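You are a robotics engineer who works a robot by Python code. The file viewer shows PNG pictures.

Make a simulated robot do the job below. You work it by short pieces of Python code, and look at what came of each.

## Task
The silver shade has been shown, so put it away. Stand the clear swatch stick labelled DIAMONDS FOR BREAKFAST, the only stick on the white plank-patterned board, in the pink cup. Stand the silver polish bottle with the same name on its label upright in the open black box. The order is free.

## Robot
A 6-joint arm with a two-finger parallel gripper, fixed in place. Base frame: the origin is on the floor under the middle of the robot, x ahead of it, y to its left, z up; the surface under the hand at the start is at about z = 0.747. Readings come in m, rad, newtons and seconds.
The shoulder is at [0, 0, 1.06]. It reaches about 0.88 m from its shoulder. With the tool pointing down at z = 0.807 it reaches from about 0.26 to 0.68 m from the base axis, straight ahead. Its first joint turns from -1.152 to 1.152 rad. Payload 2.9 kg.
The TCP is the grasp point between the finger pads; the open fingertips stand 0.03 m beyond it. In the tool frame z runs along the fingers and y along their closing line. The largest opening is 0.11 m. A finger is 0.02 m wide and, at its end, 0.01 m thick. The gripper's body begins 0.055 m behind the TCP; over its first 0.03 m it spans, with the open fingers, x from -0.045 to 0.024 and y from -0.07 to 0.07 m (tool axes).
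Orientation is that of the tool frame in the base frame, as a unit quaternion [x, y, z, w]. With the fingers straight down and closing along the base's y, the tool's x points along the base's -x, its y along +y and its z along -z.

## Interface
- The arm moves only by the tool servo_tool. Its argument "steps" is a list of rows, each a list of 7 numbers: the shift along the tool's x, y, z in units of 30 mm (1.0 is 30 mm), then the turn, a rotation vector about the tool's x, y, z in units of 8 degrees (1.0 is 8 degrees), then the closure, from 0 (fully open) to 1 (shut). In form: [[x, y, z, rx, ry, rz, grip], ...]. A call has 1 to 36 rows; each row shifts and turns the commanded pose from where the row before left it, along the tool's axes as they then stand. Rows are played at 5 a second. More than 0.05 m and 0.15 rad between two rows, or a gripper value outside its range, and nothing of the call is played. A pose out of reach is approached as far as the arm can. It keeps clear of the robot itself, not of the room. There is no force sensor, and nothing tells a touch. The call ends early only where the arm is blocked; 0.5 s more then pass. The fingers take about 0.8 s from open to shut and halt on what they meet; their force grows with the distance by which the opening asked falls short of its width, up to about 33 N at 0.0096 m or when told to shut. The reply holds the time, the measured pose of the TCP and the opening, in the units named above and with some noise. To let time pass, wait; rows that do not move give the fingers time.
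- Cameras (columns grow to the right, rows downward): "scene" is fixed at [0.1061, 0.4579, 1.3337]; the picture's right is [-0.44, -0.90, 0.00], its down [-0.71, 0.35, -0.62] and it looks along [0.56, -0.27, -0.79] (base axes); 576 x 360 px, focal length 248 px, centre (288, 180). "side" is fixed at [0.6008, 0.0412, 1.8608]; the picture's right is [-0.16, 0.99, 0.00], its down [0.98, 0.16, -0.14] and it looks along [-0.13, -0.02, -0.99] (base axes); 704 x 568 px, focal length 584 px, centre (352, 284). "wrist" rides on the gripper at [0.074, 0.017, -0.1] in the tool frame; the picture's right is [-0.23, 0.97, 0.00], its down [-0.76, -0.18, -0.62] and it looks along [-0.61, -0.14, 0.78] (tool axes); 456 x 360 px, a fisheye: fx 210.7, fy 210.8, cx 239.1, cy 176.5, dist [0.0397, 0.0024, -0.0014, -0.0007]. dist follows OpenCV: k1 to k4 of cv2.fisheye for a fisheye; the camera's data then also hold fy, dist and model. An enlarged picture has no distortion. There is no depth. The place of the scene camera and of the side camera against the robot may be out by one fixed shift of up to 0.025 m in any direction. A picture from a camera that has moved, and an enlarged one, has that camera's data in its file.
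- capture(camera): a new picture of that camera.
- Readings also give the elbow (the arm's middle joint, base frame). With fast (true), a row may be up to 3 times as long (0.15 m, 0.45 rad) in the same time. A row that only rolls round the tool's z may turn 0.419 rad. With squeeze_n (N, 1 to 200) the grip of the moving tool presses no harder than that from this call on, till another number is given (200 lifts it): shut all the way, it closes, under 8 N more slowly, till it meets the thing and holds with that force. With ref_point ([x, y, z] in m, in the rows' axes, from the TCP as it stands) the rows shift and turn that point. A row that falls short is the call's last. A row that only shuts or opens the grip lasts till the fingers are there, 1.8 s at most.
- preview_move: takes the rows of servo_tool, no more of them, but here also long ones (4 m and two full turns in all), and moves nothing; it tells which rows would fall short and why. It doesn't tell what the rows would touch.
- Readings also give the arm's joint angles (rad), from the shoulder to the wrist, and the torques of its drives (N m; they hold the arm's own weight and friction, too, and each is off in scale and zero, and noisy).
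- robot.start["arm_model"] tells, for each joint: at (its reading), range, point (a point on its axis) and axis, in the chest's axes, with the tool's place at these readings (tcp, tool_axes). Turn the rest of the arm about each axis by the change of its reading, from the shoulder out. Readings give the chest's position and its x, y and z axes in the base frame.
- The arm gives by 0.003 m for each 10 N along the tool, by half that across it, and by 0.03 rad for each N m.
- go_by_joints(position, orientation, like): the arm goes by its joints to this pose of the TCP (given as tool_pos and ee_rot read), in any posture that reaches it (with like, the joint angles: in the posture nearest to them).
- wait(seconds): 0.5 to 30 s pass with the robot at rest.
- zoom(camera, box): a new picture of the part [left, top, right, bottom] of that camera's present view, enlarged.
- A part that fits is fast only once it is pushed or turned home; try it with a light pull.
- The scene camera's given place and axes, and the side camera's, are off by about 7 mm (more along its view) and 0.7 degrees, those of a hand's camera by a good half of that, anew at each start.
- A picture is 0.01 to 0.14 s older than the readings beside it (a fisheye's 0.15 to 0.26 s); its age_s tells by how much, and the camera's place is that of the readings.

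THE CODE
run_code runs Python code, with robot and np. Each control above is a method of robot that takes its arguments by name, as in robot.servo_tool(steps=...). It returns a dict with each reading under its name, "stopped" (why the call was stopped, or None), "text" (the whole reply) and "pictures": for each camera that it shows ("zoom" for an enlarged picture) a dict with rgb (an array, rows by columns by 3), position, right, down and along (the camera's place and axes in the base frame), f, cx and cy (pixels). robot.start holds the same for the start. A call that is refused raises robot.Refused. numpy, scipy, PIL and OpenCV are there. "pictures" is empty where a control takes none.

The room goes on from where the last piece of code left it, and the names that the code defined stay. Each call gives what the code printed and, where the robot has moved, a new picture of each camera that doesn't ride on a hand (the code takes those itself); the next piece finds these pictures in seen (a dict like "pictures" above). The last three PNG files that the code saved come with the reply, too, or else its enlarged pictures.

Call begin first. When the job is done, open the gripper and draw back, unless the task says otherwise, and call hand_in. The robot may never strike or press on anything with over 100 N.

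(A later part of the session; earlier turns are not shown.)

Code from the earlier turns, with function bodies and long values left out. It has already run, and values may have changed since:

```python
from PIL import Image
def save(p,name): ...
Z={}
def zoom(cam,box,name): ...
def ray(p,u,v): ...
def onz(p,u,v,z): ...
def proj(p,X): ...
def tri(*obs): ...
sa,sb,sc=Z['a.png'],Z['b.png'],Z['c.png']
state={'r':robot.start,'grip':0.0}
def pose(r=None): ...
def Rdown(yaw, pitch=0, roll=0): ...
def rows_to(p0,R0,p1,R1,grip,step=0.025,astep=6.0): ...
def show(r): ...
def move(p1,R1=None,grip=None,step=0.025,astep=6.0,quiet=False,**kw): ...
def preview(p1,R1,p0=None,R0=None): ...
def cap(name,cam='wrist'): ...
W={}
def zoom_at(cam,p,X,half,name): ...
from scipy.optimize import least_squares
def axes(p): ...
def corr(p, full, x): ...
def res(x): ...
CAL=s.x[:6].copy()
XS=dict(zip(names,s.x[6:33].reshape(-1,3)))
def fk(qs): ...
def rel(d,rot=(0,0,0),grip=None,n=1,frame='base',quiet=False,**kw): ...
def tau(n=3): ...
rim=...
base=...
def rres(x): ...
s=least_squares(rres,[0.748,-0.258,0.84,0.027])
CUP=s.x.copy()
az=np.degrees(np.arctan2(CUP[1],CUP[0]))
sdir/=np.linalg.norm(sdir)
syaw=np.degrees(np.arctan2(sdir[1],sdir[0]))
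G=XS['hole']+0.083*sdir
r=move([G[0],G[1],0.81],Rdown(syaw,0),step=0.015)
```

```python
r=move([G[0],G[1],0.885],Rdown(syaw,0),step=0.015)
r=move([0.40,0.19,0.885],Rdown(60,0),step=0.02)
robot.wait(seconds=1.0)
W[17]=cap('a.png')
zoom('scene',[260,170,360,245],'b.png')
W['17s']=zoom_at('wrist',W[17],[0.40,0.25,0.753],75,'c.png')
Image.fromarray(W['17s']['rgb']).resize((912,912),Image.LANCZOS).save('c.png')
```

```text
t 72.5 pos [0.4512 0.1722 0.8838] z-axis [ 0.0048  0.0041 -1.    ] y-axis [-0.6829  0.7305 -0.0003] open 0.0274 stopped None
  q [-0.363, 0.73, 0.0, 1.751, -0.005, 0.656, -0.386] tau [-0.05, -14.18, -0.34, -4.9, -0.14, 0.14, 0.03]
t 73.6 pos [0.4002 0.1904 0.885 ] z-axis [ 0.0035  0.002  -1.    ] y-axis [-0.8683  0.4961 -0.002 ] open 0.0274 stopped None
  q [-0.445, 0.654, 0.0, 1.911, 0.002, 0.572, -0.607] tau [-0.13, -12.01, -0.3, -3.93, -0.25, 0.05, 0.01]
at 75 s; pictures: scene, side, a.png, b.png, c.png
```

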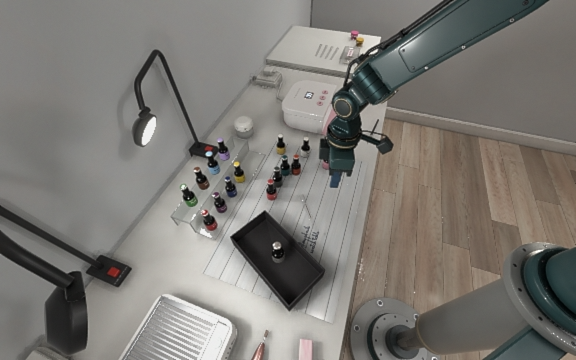

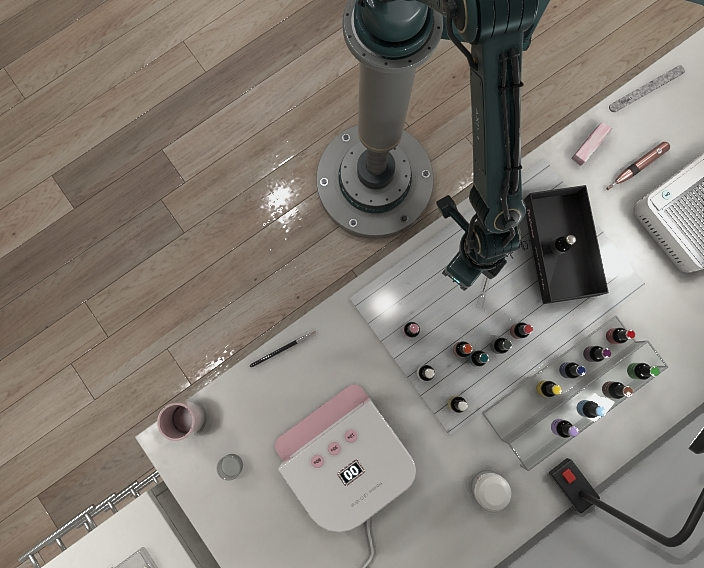

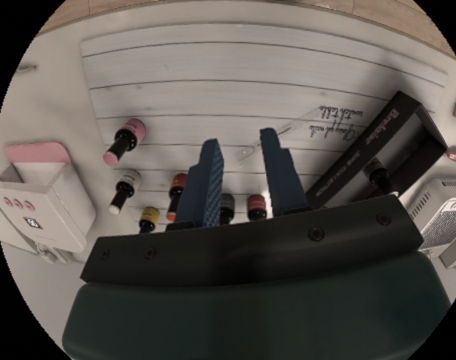

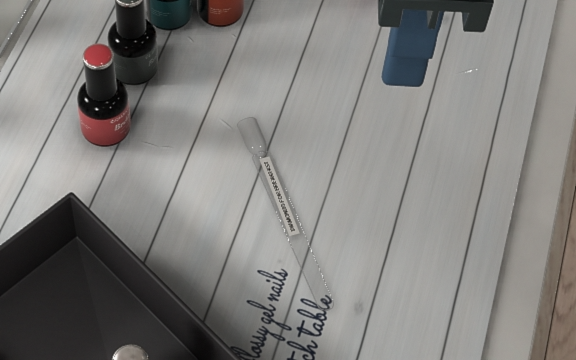

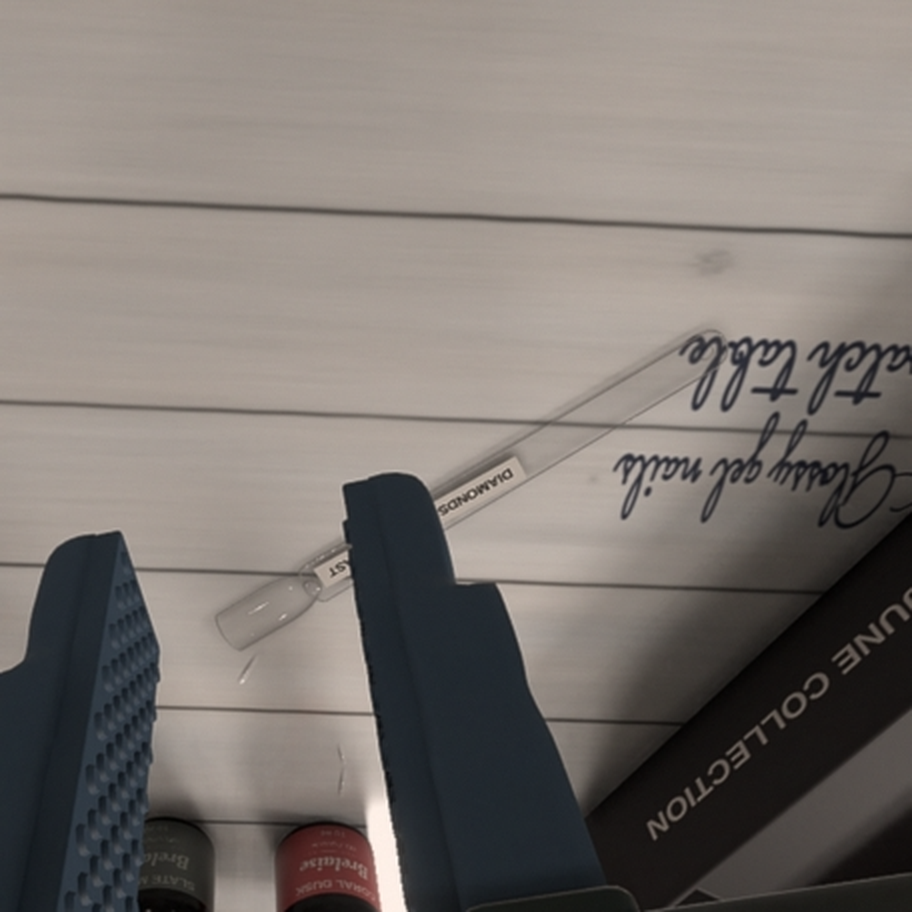

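```python
q=corr(W['17s'],W[17],CAL)
ne=onz(q,228/2,632/2,0.7555); he=onz(q,722/2,340/2,0.7555); nk=onz(q,311/2,584/2,0.7555)
print(ne,he,nk,np.linalg.norm(ne-he),np.linalg.norm(nk-he))
q=corr(W['16s'],W[16],CAL); print(onz(q,745/2,855/2,0.7555),onz(q,848/2,772/2,0.7555))
sdir=(ne-he)/np.linalg.norm(ne-he); syaw=np.degrees(np.arctan2(sdir[1],sdir[0])); print(syaw)
G=he+0.087*sdir; print(G)
r=move([G[0],G[1],0.875],Rdown(syaw,0),step=0.02)
print(fk(r['joint angles'])[0])
robot.wait(seconds=0.5)
W[18]=cap('a.png')
W['18s']=zoom('wrist',[160,0,320,160],'b.png')
Image.fromarray(W['18s']['rgb']).resize((912,912),Image.LANCZOS).save('b.png')
zoom('scene',[260,160,360,245],'c.png')
```

```text
[0.4582 0.2453 0.7555] [0.3299 0.2635 0.7555] [0.4334 0.2491 0.7555] 0.1295721637236217 0.10445131292383958
[0.4601 0.2459 0.7555] [0.4349 0.25   0.7555]
-8.083055621420876
[0.416  0.2513 0.7555]
t 77.4 pos [0.418  0.2508 0.8776] z-axis [-0.0081 -0.0014 -1.    ] y-axis [ 0.1437  0.9896 -0.0026] open 0.0274 stopped None
  q [-0.541, 0.756, 0.0, 1.726, -0.002, 0.667, 0.688] tau [0.26, -13.89, -0.23, -4.03, -0.19, 0.03, -0.11]
[0.4165 0.2508 0.8768]
at 78 s; pictures: scene, side, a.png, b.png, c.png
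```

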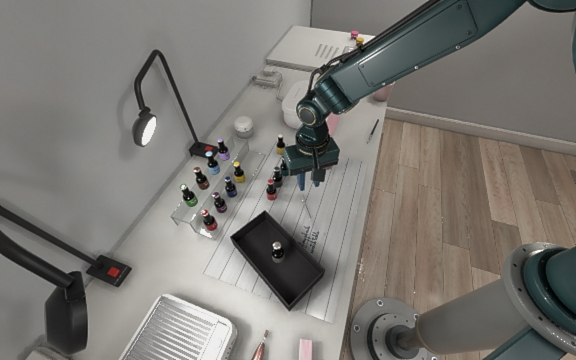

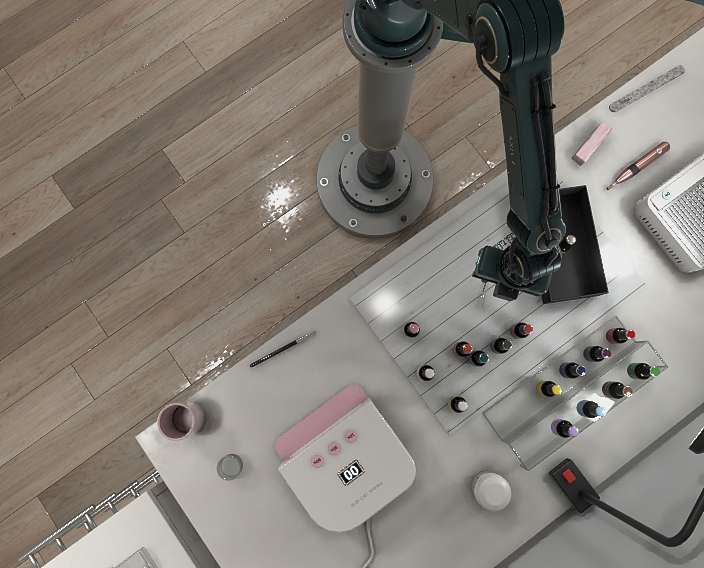

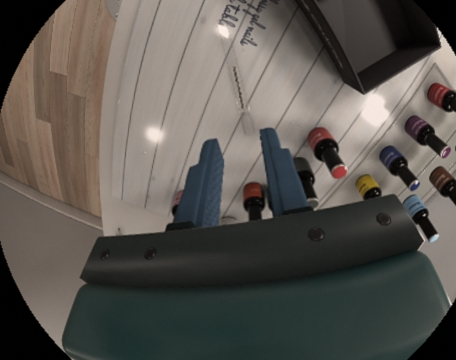

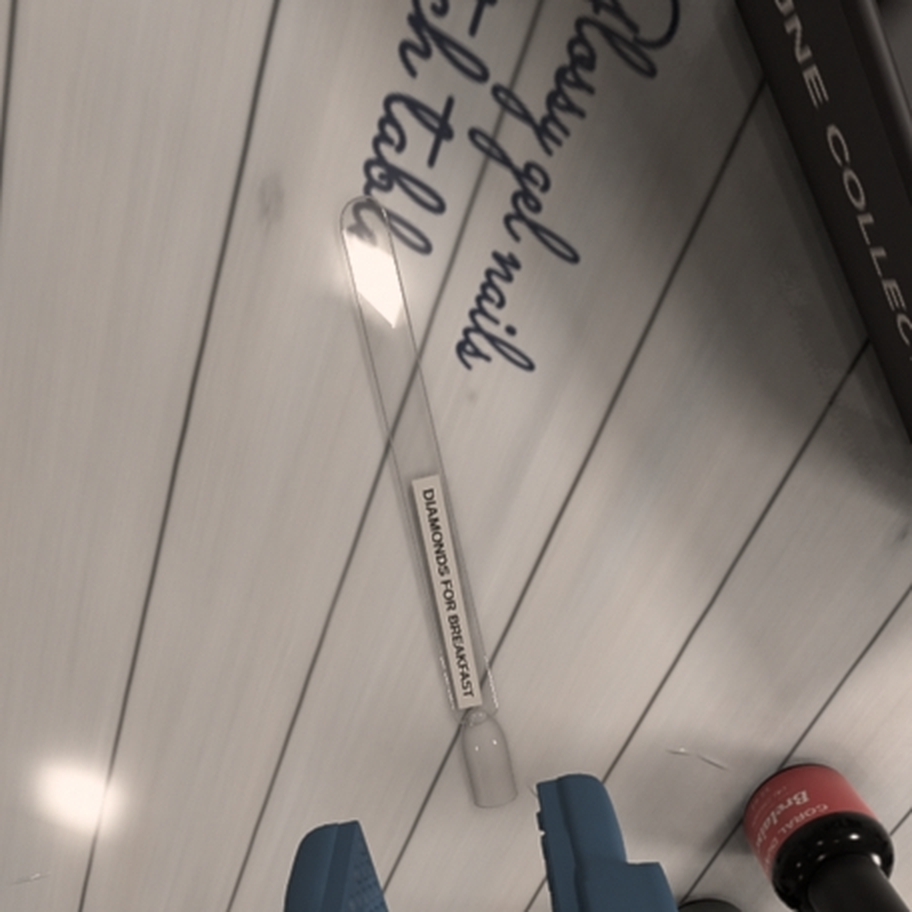

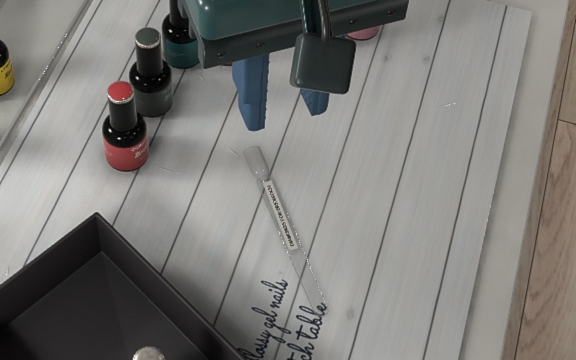

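```python
q=corr(W['18s'],W[18],CAL)
print(onz(q,496/2,805/2,0.7555),onz(q,362/2,196/2,0.7555),onz(q,476/2,716/2,0.7555))
def fkpose():
    return fk(state['r']['joint angles'])
r=move([G[0],G[1],0.82],Rdown(syaw,0),step=0.015)
p=fkpose()[0]; print(p)
rel(np.array([G[0],G[1],0.796])-p,n=4)
robot.wait(seconds=0.5)
W[19]=cap('a.png')
W['19s']=zoom('wrist',[180,50,300,170],'b.png')
Image.fromarray(W['19s']['rgb']).resize((912,912),Image.LANCZOS).save('b.png')
zoom('scene',[275,175,335,220],'c.png')
```

```text
[0.4592 0.2465 0.7555] [0.3291 0.2655 0.7555] [0.4329 0.2502 0.7555]
t 79.1 pos [0.4148 0.2522 0.8182] z-axis [-0.0006 -0.008  -1.    ] y-axis [ 0.1437  0.9896 -0.008 ] open 0.0274 stopped None
  q [-0.548, 0.874, 0.0, 1.73, 0.005, 0.541, 0.689] tau [0.62, -13.63, -0.24, -3.66, -0.16, 0.01, -0.06]
[0.4143 0.2515 0.8186]
t 80.2 pos [0.4159 0.2514 0.7952] z-axis [-0.0006 -0.008  -1.    ] y-axis [ 0.1437  0.9896 -0.008 ] open 0.0274 stopped None
  q [-0.546, 0.927, 0.0, 1.714, 0.005, 0.503, 0.688] tau [-0.14, -14.17, -0.26, -3.91, -0.14, 0.07, -0.02]
  fk [0.4162 0.2515 0.7957]
at 81 s; pictures: scene, side, a.png, b.png, c.png
```

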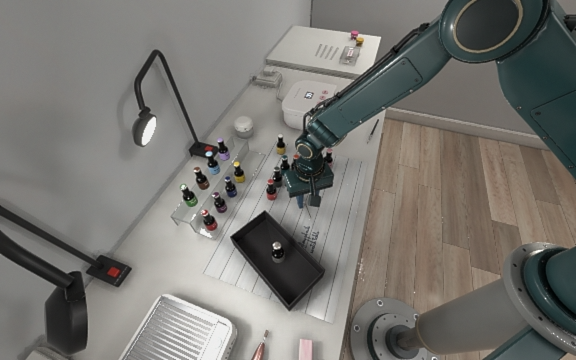

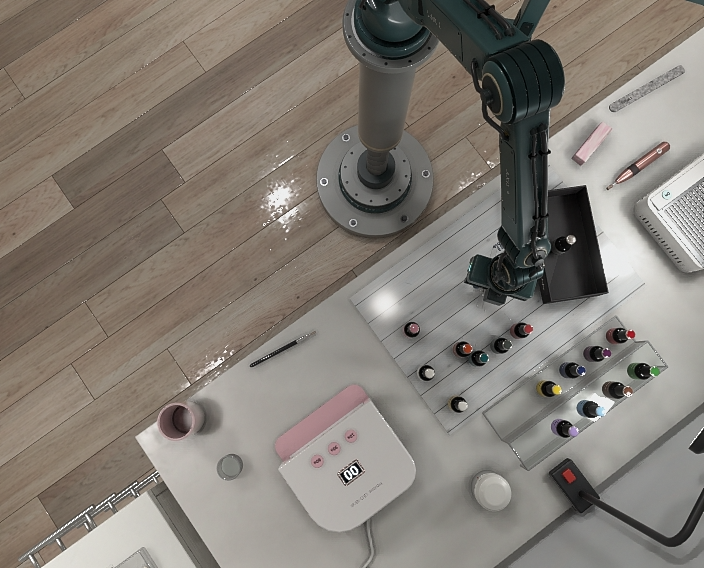

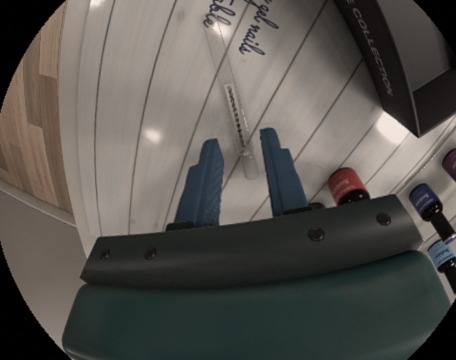

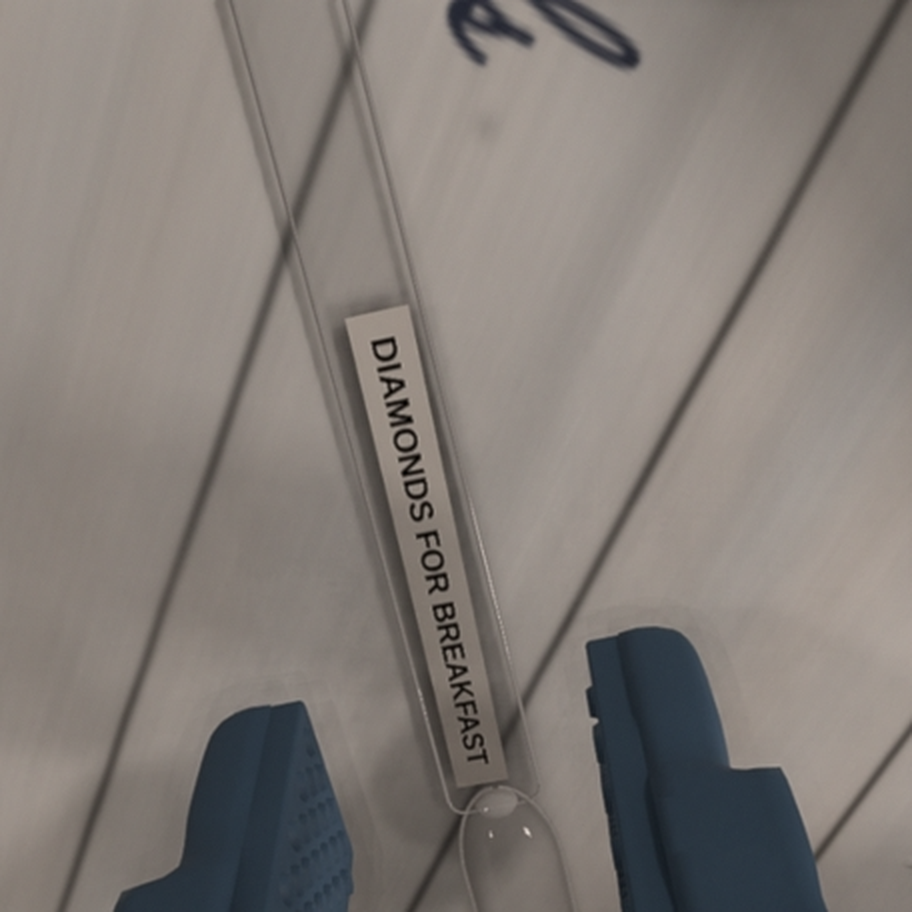

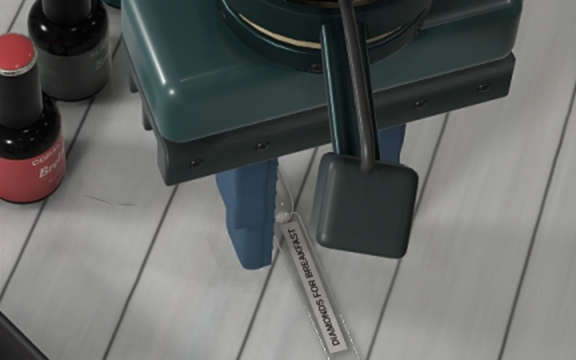

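```python
rel([0.002,0.0003,0.005],frame='tool',n=2)
t0=tau(); print(t0)
log=[]
for i in range(14):
    r=rel([0,0,-0.001],quiet=True)
    t=tau(2); r=state['r']; z=fk(r['joint angles'])[0]
    print(i,z,r['tool_pos'],r['opening'],t-t0)
    if t[1]-t0[1]>1.3 and t[3]-t0[3]>0.3: break
show(r)
W[20]=cap('a.png')
W['20s']=zoom('wrist',[200,95,280,175],'b.png')
Image.fromarray(W['20s']['rgb']).resize((912,912),Image.LANCZOS).save('b.png')
zoom('scene',[275,175,335,220],'c.png')
```

```text
t 81.4 pos [0.4138 0.2525 0.7919] z-axis [-0.0006 -0.008  -1.    ] y-axis [ 0.1437  0.9896 -0.008 ] open 0.0274 stopped None
  q [-0.548, 0.935, 0.0, 1.717, 0.005, 0.492, 0.689] tau [0.57, -14.36, -0.4, -3.69, -0.18, 0.02, -0.07]
  fk [0.4146 0.2516 0.7913]
[  0.2833 -14.4833  -0.32    -3.81    -0.15     0.0733   0.0067]
0 [0.4145 0.2516 0.7903] [0.414, 0.2517, 0.7909] 0.0274 [-0.2833  0.0183 -0.095   0.32    0.03   -0.0033 -0.0267]
1 [0.4142 0.2514 0.7893] [0.4152, 0.2504, 0.7898] 0.0274 [-0.1283 -0.1417 -0.125   0.335  -0.025  -0.0033  0.0083]
2 [0.4144 0.2516 0.7885] [0.4145, 0.2529, 0.7891] 0.0274 [-0.0533  0.0883  0.19    0.35    0.005  -0.0383 -0.0217]
3 [0.4141 0.2513 0.7871] [0.4151, 0.2513, 0.7866] 0.0274 [-0.1333  0.0683  0.08    0.38    0.005   0.0017 -0.0417]
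4 [0.414  0.2513 0.7861] [0.414, 0.2521, 0.7858] 0.0274 [ 0.0767 -0.0867 -0.22    0.3    -0.005   0.0167 -0.0167]
5 [0.4137 0.2511 0.7851] [0.4137, 0.2526, 0.785] 0.0274 [-0.2633 -0.1017 -0.03    0.405   0.01   -0.0033 -0.0317]
6 [0.4146 0.2516 0.785 ] [0.4144, 0.252, 0.7836] 0.0274 [-0.0233  0.0783  0.01    0.38   -0.005   0.0217 -0.0117]
7 [0.414  0.2513 0.783 ] [0.4144, 0.2522, 0.7836] 0.0274 [-0.0133 -0.0967  0.      0.2     0.01   -0.0183 -0.0067]
8 [0.4138 0.2512 0.7821] [0.4143, 0.2516, 0.7824] 0.0274 [-0.1283 -0.0767  0.14    0.29    0.005  -0.0083 -0.0267]
9 [0.4146 0.2516 0.7819] [0.4135, 0.2517, 0.781] 0.0274 [-0.2033  0.1533  0.      0.325   0.02    0.0217 -0.0217]
10 [0.4132 0.2508 0.7803] [0.4132, 0.2497, 0.7808] 0.0274 [-0.1883 -0.0467  0.1     0.31    0.01    0.0217 -0.0467]
11 [0.414  0.2502 0.7803] [0.4131, 0.2497, 0.7804] 0.0276 [-0.2983  0.6483 -0.135   0.525  -0.025  -0.0433 -0.0117]
12 [0.4138 0.2506 0.7803] [0.4131, 0.2497, 0.7803] 0.0276 [-0.3133  1.2433 -0.08    0.455   0.     -0.0583 -0.0117]
13 [0.4138 0.2506 0.7803] [0.4132, 0.2497, 0.7803] 0.0276 [-0.5033  2.1833 -0.25    0.72   -0.025  -0.1683 -0.0067]
t 102.8 pos [0.4132 0.2497 0.7803] z-axis [-0.0004 -0.006  -1.    ] y-axis [ 0.1437  0.9896 -0.006 ] open 0.0276 stopped None
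  q [-0.546, 0.958, 0.0, 1.716, 0.003, 0.469, 0.688] tau [-0.27, -12.37, -0.59, -3.0, -0.17, -0.1, 0.01]
at 103 s; pictures: scene, side, a.png, b.png, c.png
```

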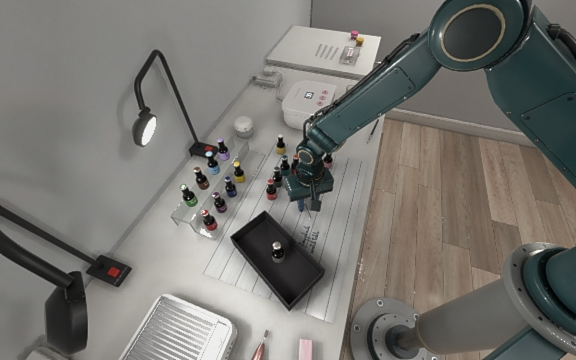

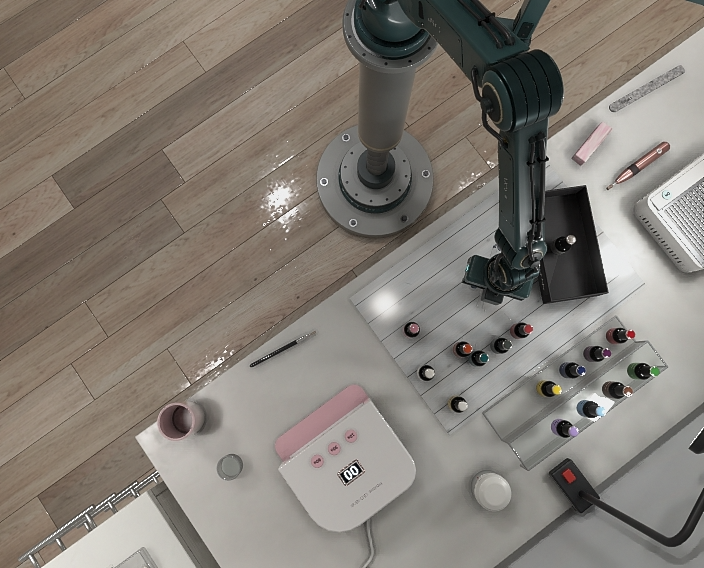

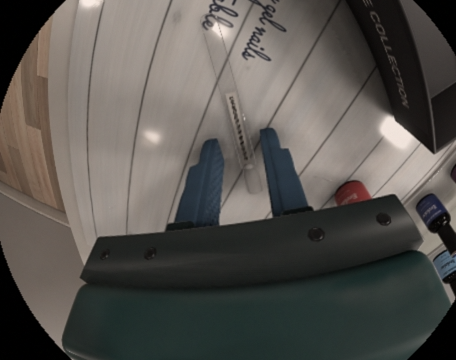

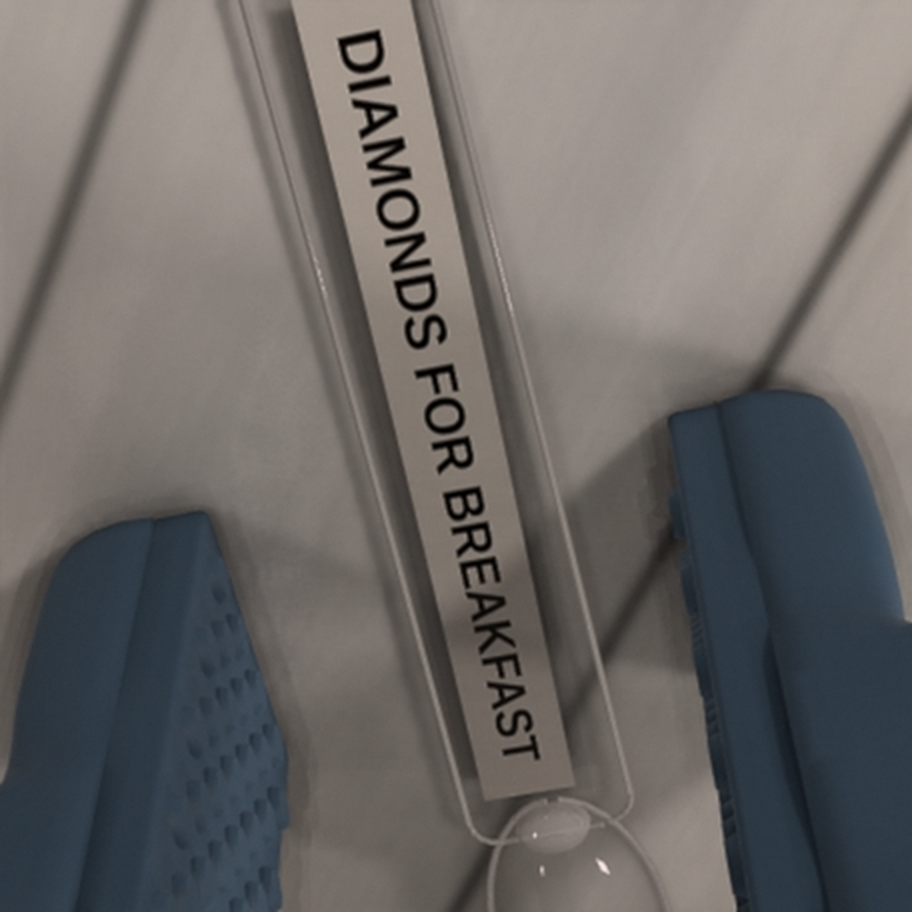

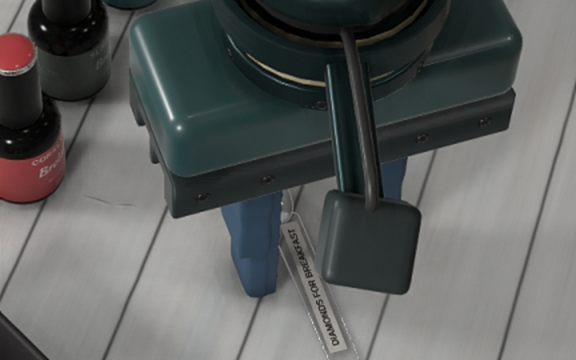

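```python
rel([0,0.0005,-0.0022],frame='tool')
print(tau(2)-t0)
rel([0,0,0],grip=0.85,squeeze_n=10)
rel([0,0,0],grip=1.0,squeeze_n=10)
r=robot.wait(seconds=0.7); state['r']=r; show(r); print(tau(2)-t0)
W[21]=cap('a.png')
W['21s']=zoom('wrist',[200,95,280,175],'b.png')
Image.fromarray(W['21s']['rgb']).resize((912,912),Image.LANCZOS).save('b.png')
zoom('scene',[275,175,335,220],'c.png')
```

```text
t 103.3 pos [0.4136 0.2515 0.7794] z-axis [-0.0024 -0.0058 -1.    ] y-axis [ 0.1437  0.9896 -0.0061] open 0.0275 stopped None
  q [-0.55, 0.96, 0.0, 1.714, 0.005, 0.471, 0.691] tau [-0.03, -14.08, -0.46, -3.56, -0.07, 0.07, 0.05]
  fk [0.413  0.2518 0.7797]
[-0.0183  0.1483 -0.11    0.215   0.045  -0.0383 -0.0067]
t 105.3 pos [0.4125 0.2511 0.7797] z-axis [ 0.0041  0.0017 -1.    ] y-axis [0.1417 0.9899 0.0023] open 0.0186 stopped None
  q [-0.548, 0.956, 0.0, 1.721, 0.002, 0.461, 0.689] tau [0.26, -14.63, -0.37, -3.37, -0.07, 0.1, -0.07]
  fk [0.413  0.2515 0.7804]
t 106.3 pos [0.4125 0.2511 0.7797] z-axis [ 0.0041  0.0017 -1.    ] y-axis [0.1417 0.9899 0.0023] open 0.0102 stopped None
  q [-0.548, 0.956, 0.0, 1.721, 0.002, 0.461, 0.689] tau [0.12, -14.29, -0.46, -3.54, -0.15, 0.08, -0.01]
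  fk [0.413  0.2515 0.7804]
t 107.0 pos [0.4125 0.2511 0.7797] z-axis [ 0.0041  0.0017 -1.    ] y-axis [0.1417 0.9899 0.0023] open 0.0102 stopped None
  q [-0.548, 0.956, 0.0, 1.721, 0.002, 0.461, 0.689] tau [-0.01, -14.59, -0.06, -3.51, -0.13, 0.08, -0.01]
[-0.2033  0.0383  0.07    0.355  -0.      0.0117  0.0183]
at 108 s; pictures: scene, side, a.png, b.png, c.png
```

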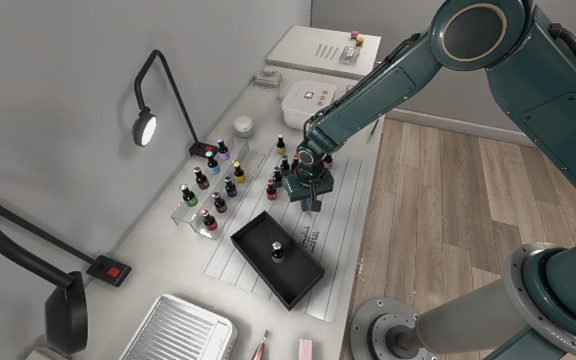

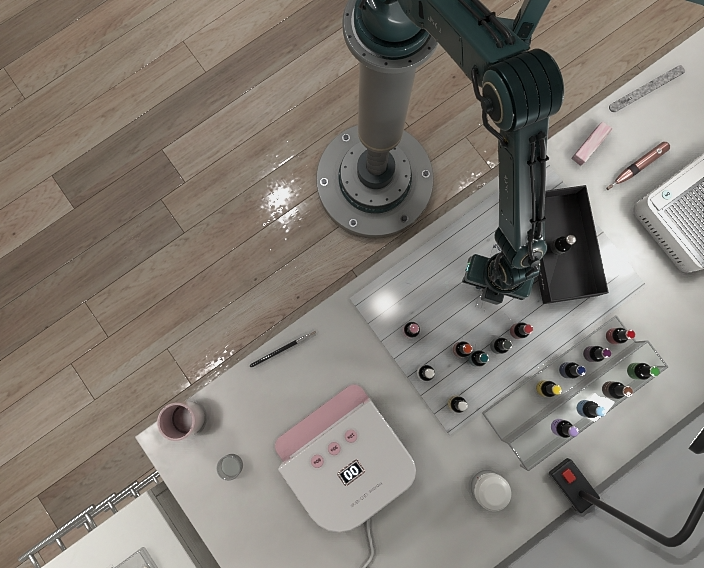

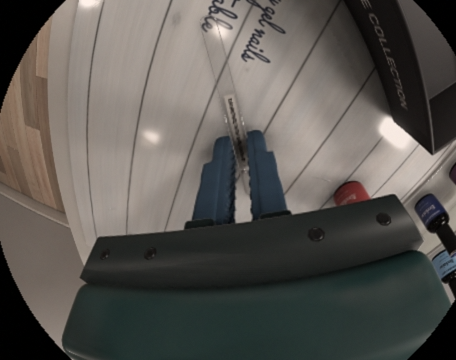

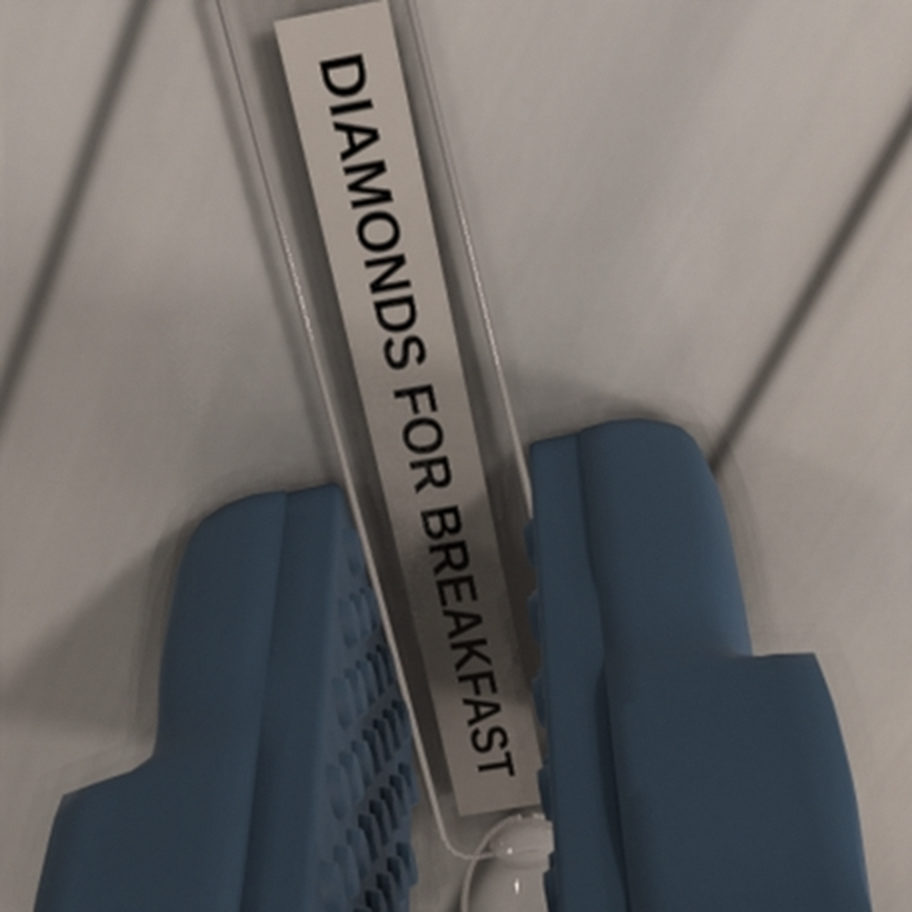

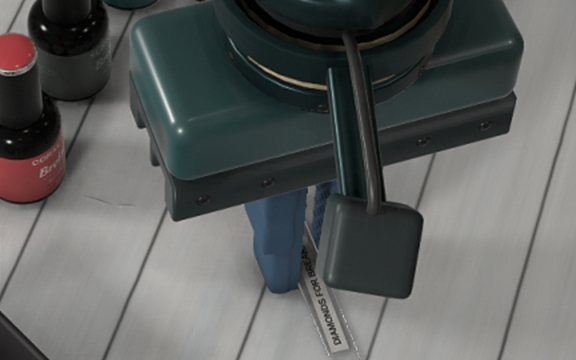

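```python
W['21f']=zoom('wrist',[160,5,320,165],'x.png')
rel([0,0,0.012],n=6)
r=robot.wait(seconds=1.5); state['r']=r; show(r)
W[22]=cap('a.png')
W['22f']=zoom('wrist',[160,5,320,165],'x.png')
Image.fromarray(np.hstack([W['21f']['rgb'],W['22f']['rgb']])).resize((1368,684),Image.LANCZOS).save('b.png')
zoom('scene',[275,175,345,240],'c.png')
```

```text
t 109.7 pos [0.4146 0.2524 0.7925] z-axis [ 0.0041  0.0017 -1.    ] y-axis [0.1417 0.9899 0.0023] open 0.0102 stopped None
  q [-0.546, 0.932, 0.0, 1.723, 0.002, 0.483, 0.689] tau [0.22, -14.52, -0.36, -3.73, -0.17, 0.1, 0.0]
  fk [0.4146 0.2513 0.7917]
t 111.2 pos [0.4146 0.2524 0.7924] z-axis [ 0.004  -0.0003 -1.    ] y-axis [0.1417 0.9899 0.0003] open 0.0102 stopped None
  q [-0.546, 0.932, 0.0, 1.723, 0.002, 0.483, 0.689] tau [0.18, -14.33, -0.41, -3.66, -0.17, 0.05, 0.0]
at 111 s; pictures: scene, side, x.png, b.png, c.png
```

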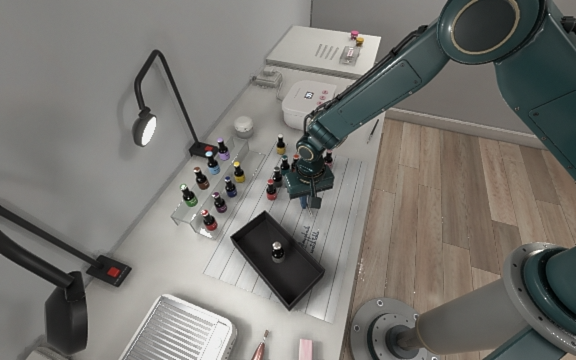

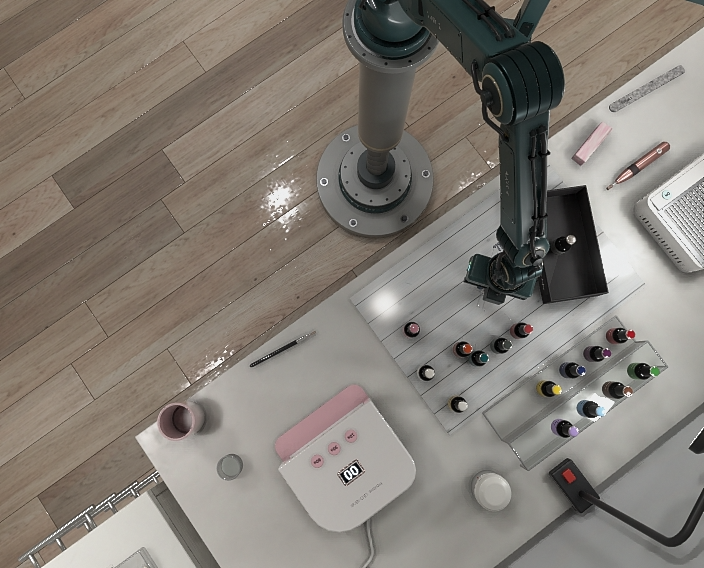

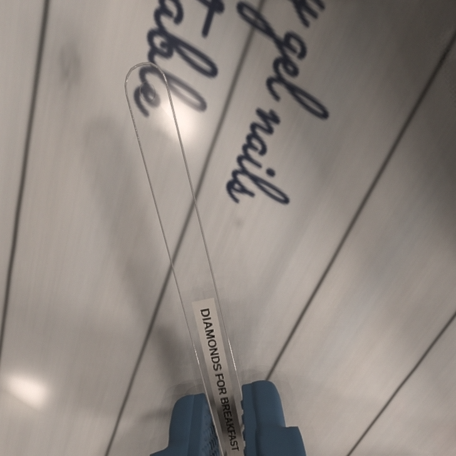

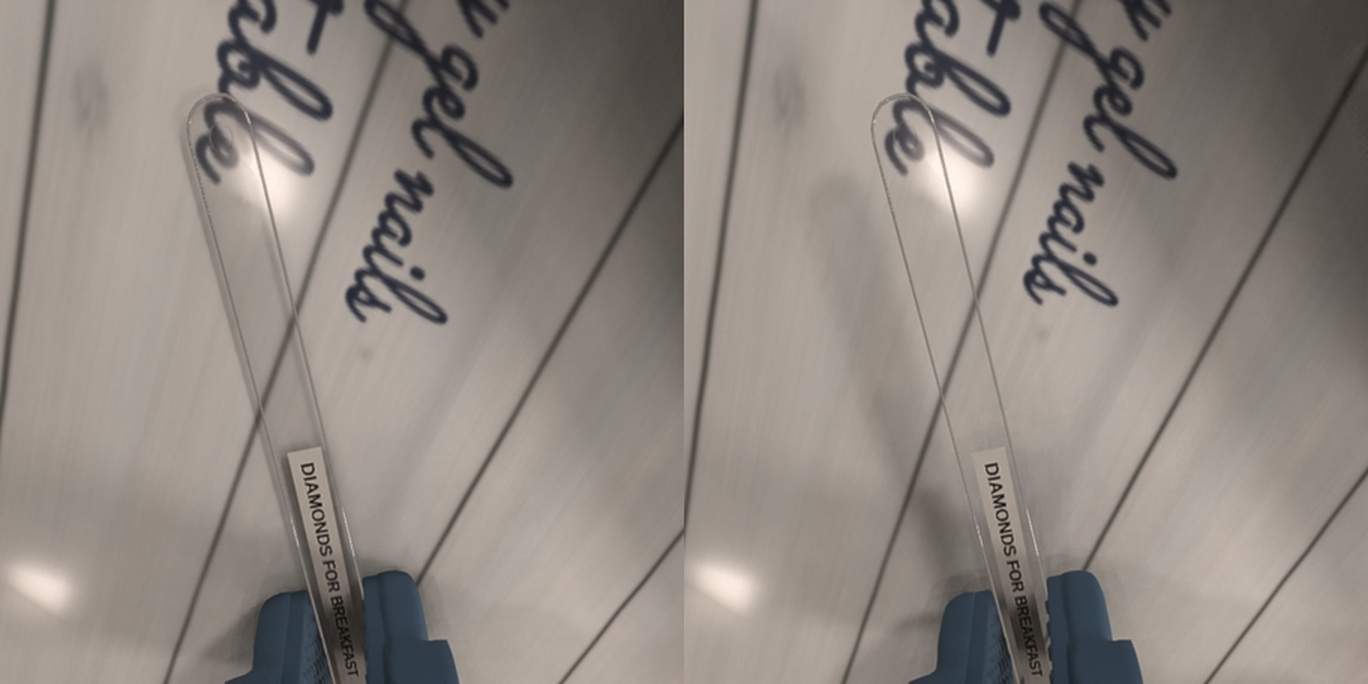

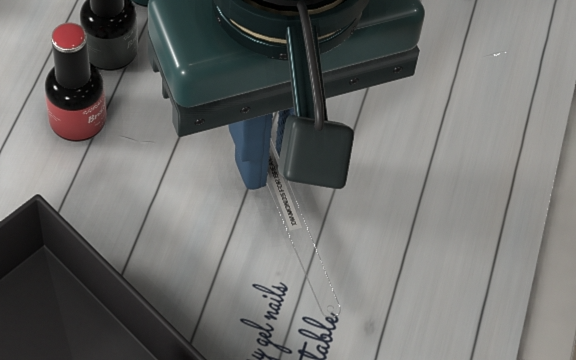

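```python
rel([0,0,0.16],n=12)
Q1=Rdown(0,35)
print(preview([0.56,0.05,0.97],Q1))
r=move([0.56,0.05,0.97],Q1,step=0.014,astep=3)
W[23]=cap('x.png')
W['23f']=zoom('wrist',[160,5,320,165],'a.png')
Q2=Rdown(-14,80)
print(preview([0.68,-0.16,0.965],Q2))
```

```text
t 113.9 pos [0.4152 0.2499 0.9518] z-axis [ 0.0041  0.0017 -1.    ] y-axis [0.1417 0.9899 0.0023] open 0.0102 stopped None
  q [-0.546, 0.613, 0.0, 1.703, 0.002, 0.822, 0.688] tau [0.61, -12.72, -0.29, -5.45, -0.2, 0.08, -0.04]
  fk [0.415  0.2517 0.9519]
every row is in reach
t 117.9 pos [0.5595 0.0519 0.9703] z-axis [ 0.5708 -0.0038 -0.8211] y-axis [ 0.0012  1.     -0.0038] open 0.0102 stopped None
  q [-0.129, 0.567, 0.0, 1.864, 0.079, 0.108, 0.096] tau [0.03, -13.03, 0.01, -5.49, -0.01, -0.33, 0.01]
every row is in reach
at 118 s; pictures: scene, side, x.png, a.png
```

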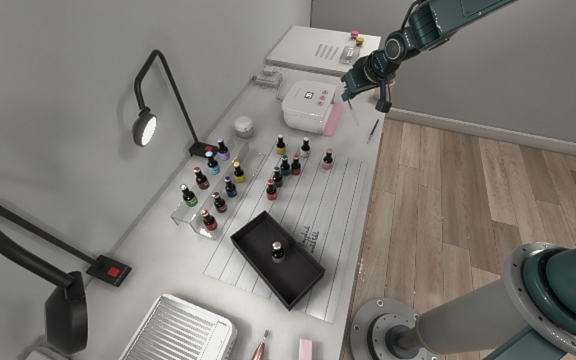

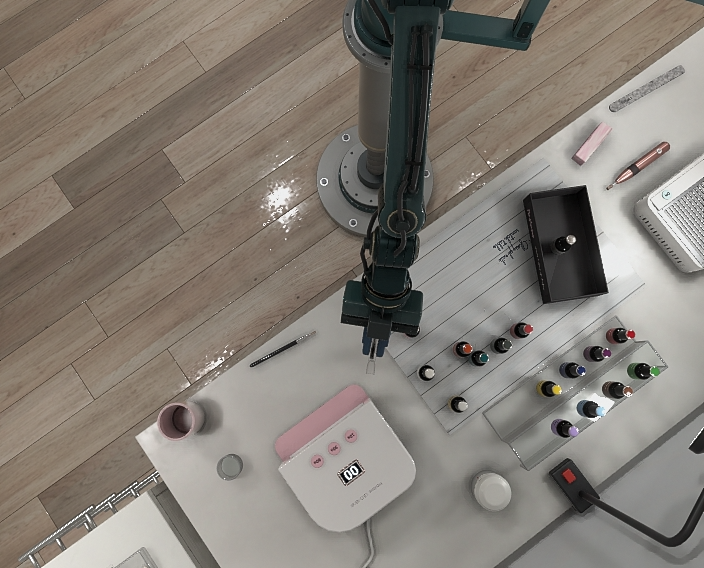

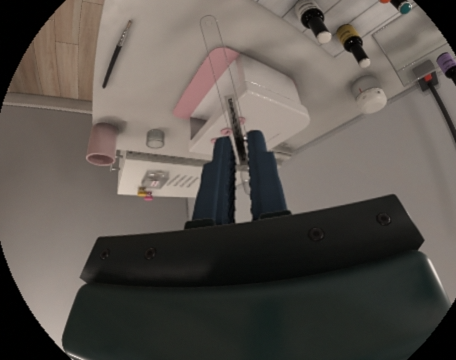

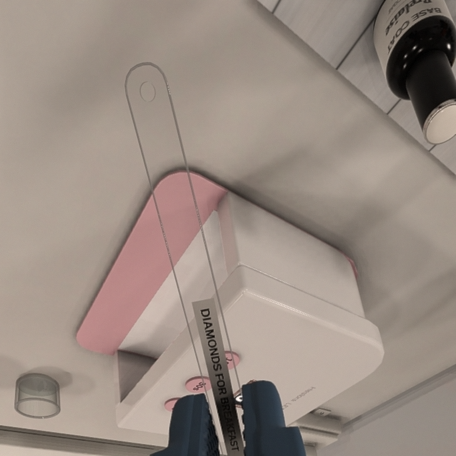

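```python
END=np.array([0.085,0,0.029])
rad=np.array([np.cos(np.radians(az)),np.sin(np.radians(az)),0])
Qc=Rdown(az,72)
def tcp_for_end(off,z,Q=None):
    Q=Q or Qc
    return np.array([CUP[0],CUP[1],z])+off*rad-Q.apply(END)
r=move([0.68,-0.14,0.965],Rdown(-12,62),step=0.014,astep=3,quiet=True)
P=tcp_for_end(0.002,0.858); print(P, preview(P,Qc))
r=move(P,Qc,step=0.012,astep=3)
p,Q=fkpose(); print(p+Q.apply(END))
robot.wait(seconds=0.5)
W[24]=cap('a.png')
zoom('side',[125,365,235,455],'b.png')
zoom('scene',[345,35,435,110],'c.png')
```

```text
[ 0.7513 -0.2692  0.9478] every row is in reach
t 124.9 pos [ 0.749  -0.2705  0.9482] z-axis [ 0.8968 -0.3177 -0.3079] y-axis [0.3347 0.9423 0.0023] open 0.0102 stopped None
  q [0.351, 1.141, 0.0, 1.121, -0.01, -0.379, -0.005] tau [-0.4, -18.19, -0.4, -6.65, -0.09, -0.63, 0.07]
[ 0.7504 -0.272   0.858 ]
at 125 s; pictures: scene, side, a.png, b.png, c.png
```

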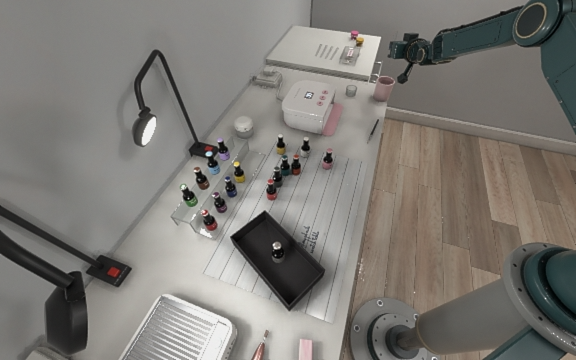

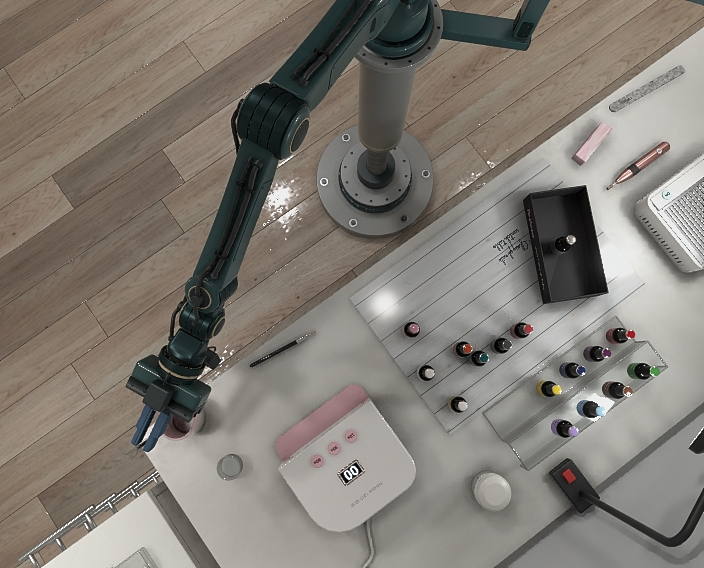

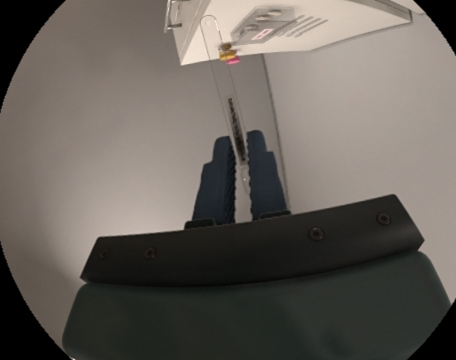

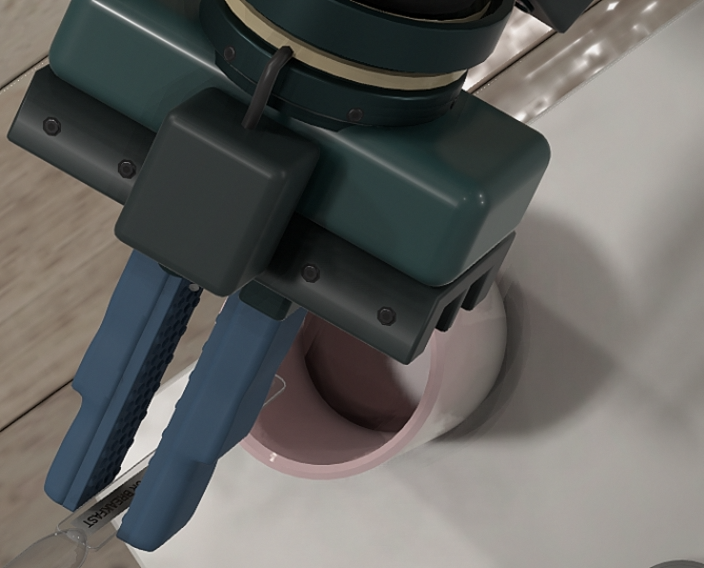

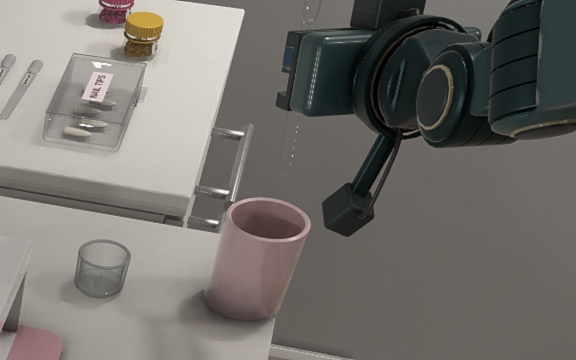

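```python
e,_=tri((Z['b.png'],279,381),(Z['c.png'],284,174)); c,__=tri((sc,254,215),(Z['c.png'],268,219))
print(e,_,c,__,e-c)
d=e-c; lat=np.array([-rad[1],rad[0],0]); print('radial',d@rad,'lateral',d@lat)
```

```text
[ 0.7417 -0.2542  0.8625] [0.0133, 0.0133] [ 0.7395 -0.252   0.8271] [0.0123, 0.0123] [ 0.0023 -0.0022  0.0354]
radial 0.002869540987102308 lateral -0.0013083303201372044
at 125 s; pictures: none, as the robot has not moved
```

```python
def end_to(off,z,n):
    p,Q=fkpose(); e=p+Q.apply(END)
    tgt=np.array([CUP[0],CUP[1],z])+off*rad
    r=rel(tgt-e,n=n,quiet=True)
    p,Q=fkpose(); print('end',p+Q.apply(END),'open',r['opening'],r['stopped'])
end_to(0.0,0.812,8)
end_to(-0.012,0.772,8)
robot.wait(seconds=0.5)
W[25]=cap('a.png')
zoom('side',[135,380,225,455],'b.png')
zoom('scene',[355,55,420,110],'c.png')
```

```text
end [ 0.7516 -0.2653  0.8105] open 0.0102 None
end [ 0.7399 -0.2667  0.7746] open 0.0102 None
at 130 s; pictures: scene, side, a.png, b.png, c.png
```

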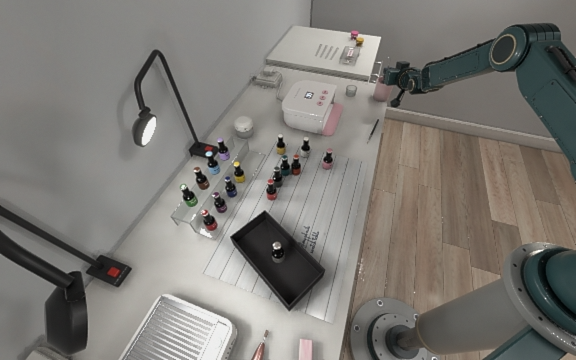

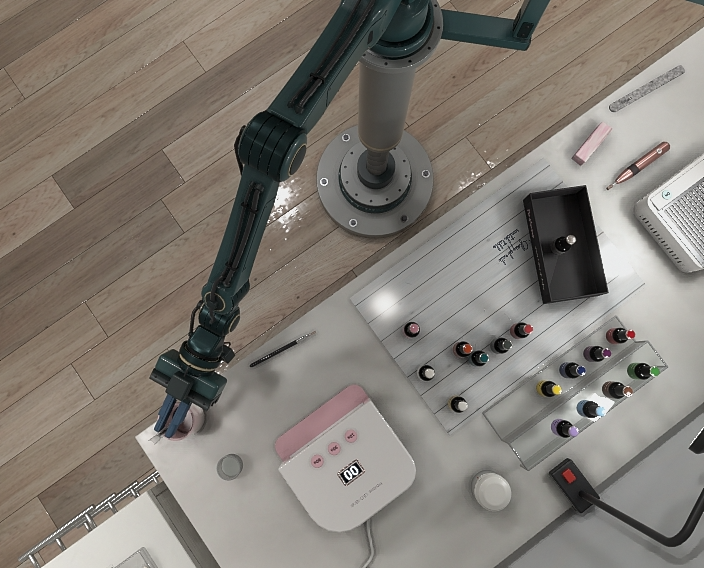

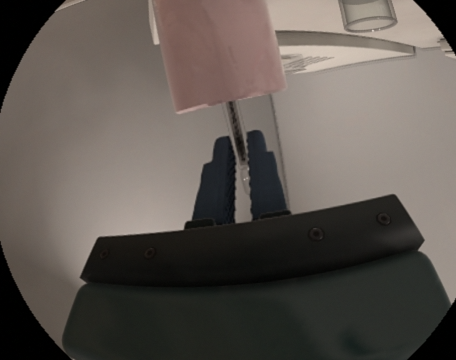

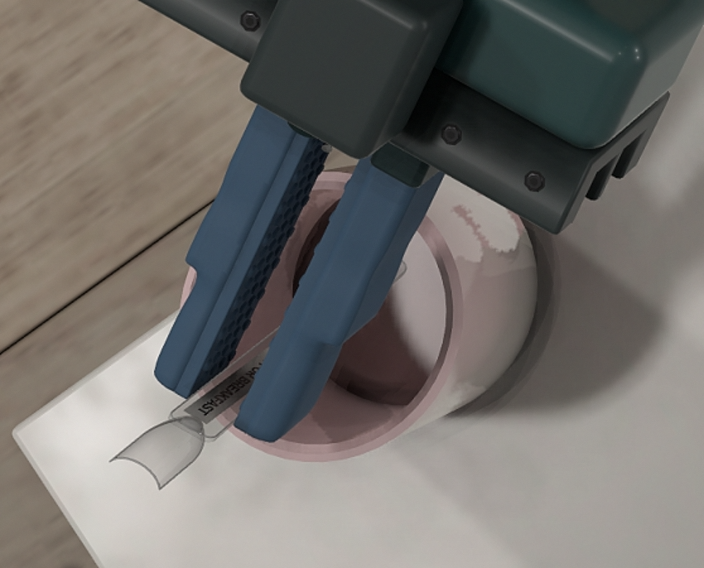

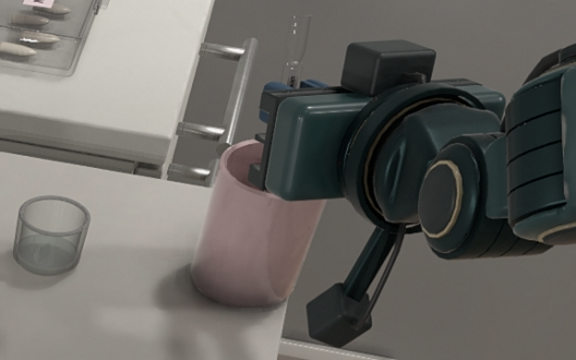

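```python
end_to(-0.013,0.763,4)
t0=tau(3)
def strip():
    return robot.zoom(camera='wrist',box=[205,115,275,200])['pictures']['zoom']['rgb']
ims=[strip()]
for i in range(5):
    r=rel([0,0,-0.002],quiet=True)
    t=tau(2); p,Q=fkpose(); print(i,p+Q.apply(END),state['r']['opening'],t-t0)
    ims.append(strip())
    if t[5]-t0[5]>0.2 or (t[1]-t0[1]>0.9 and t[3]-t0[3]>0.4): break
Image.fromarray(np.hstack([im[:,80:380] for im in ims])).save('a.png')
zoom('side',[135,380,225,455],'b.png')
zoom('scene',[355,55,420,110],'c.png')
```

```text
end [ 0.7387 -0.2648  0.762 ] open 0.0102 None
0 [ 0.7377 -0.2644  0.7599] 0.0102 [ 0.1133  0.01   -0.2383  0.095  -0.025   0.0283  0.0017]
1 [ 0.7376 -0.2644  0.7577] 0.0102 [-0.0167 -0.01   -0.1833  0.13   -0.015   0.0183  0.0067]
2 [ 0.7377 -0.2644  0.7556] 0.0102 [ 0.0083  0.105  -0.1183  0.18   -0.01    0.0333 -0.0133]
3 [ 0.7379 -0.2645  0.7541] 0.0102 [ 0.1233  0.35   -0.1233  0.16   -0.01    0.0833  0.0017]
4 [ 0.739  -0.2649  0.7542] 0.0102 [-0.0067  2.36   -0.2333  1.645  -0.065   0.4383  0.0217]
at 140 s; pictures: scene, side, a.png, b.png, c.png
```

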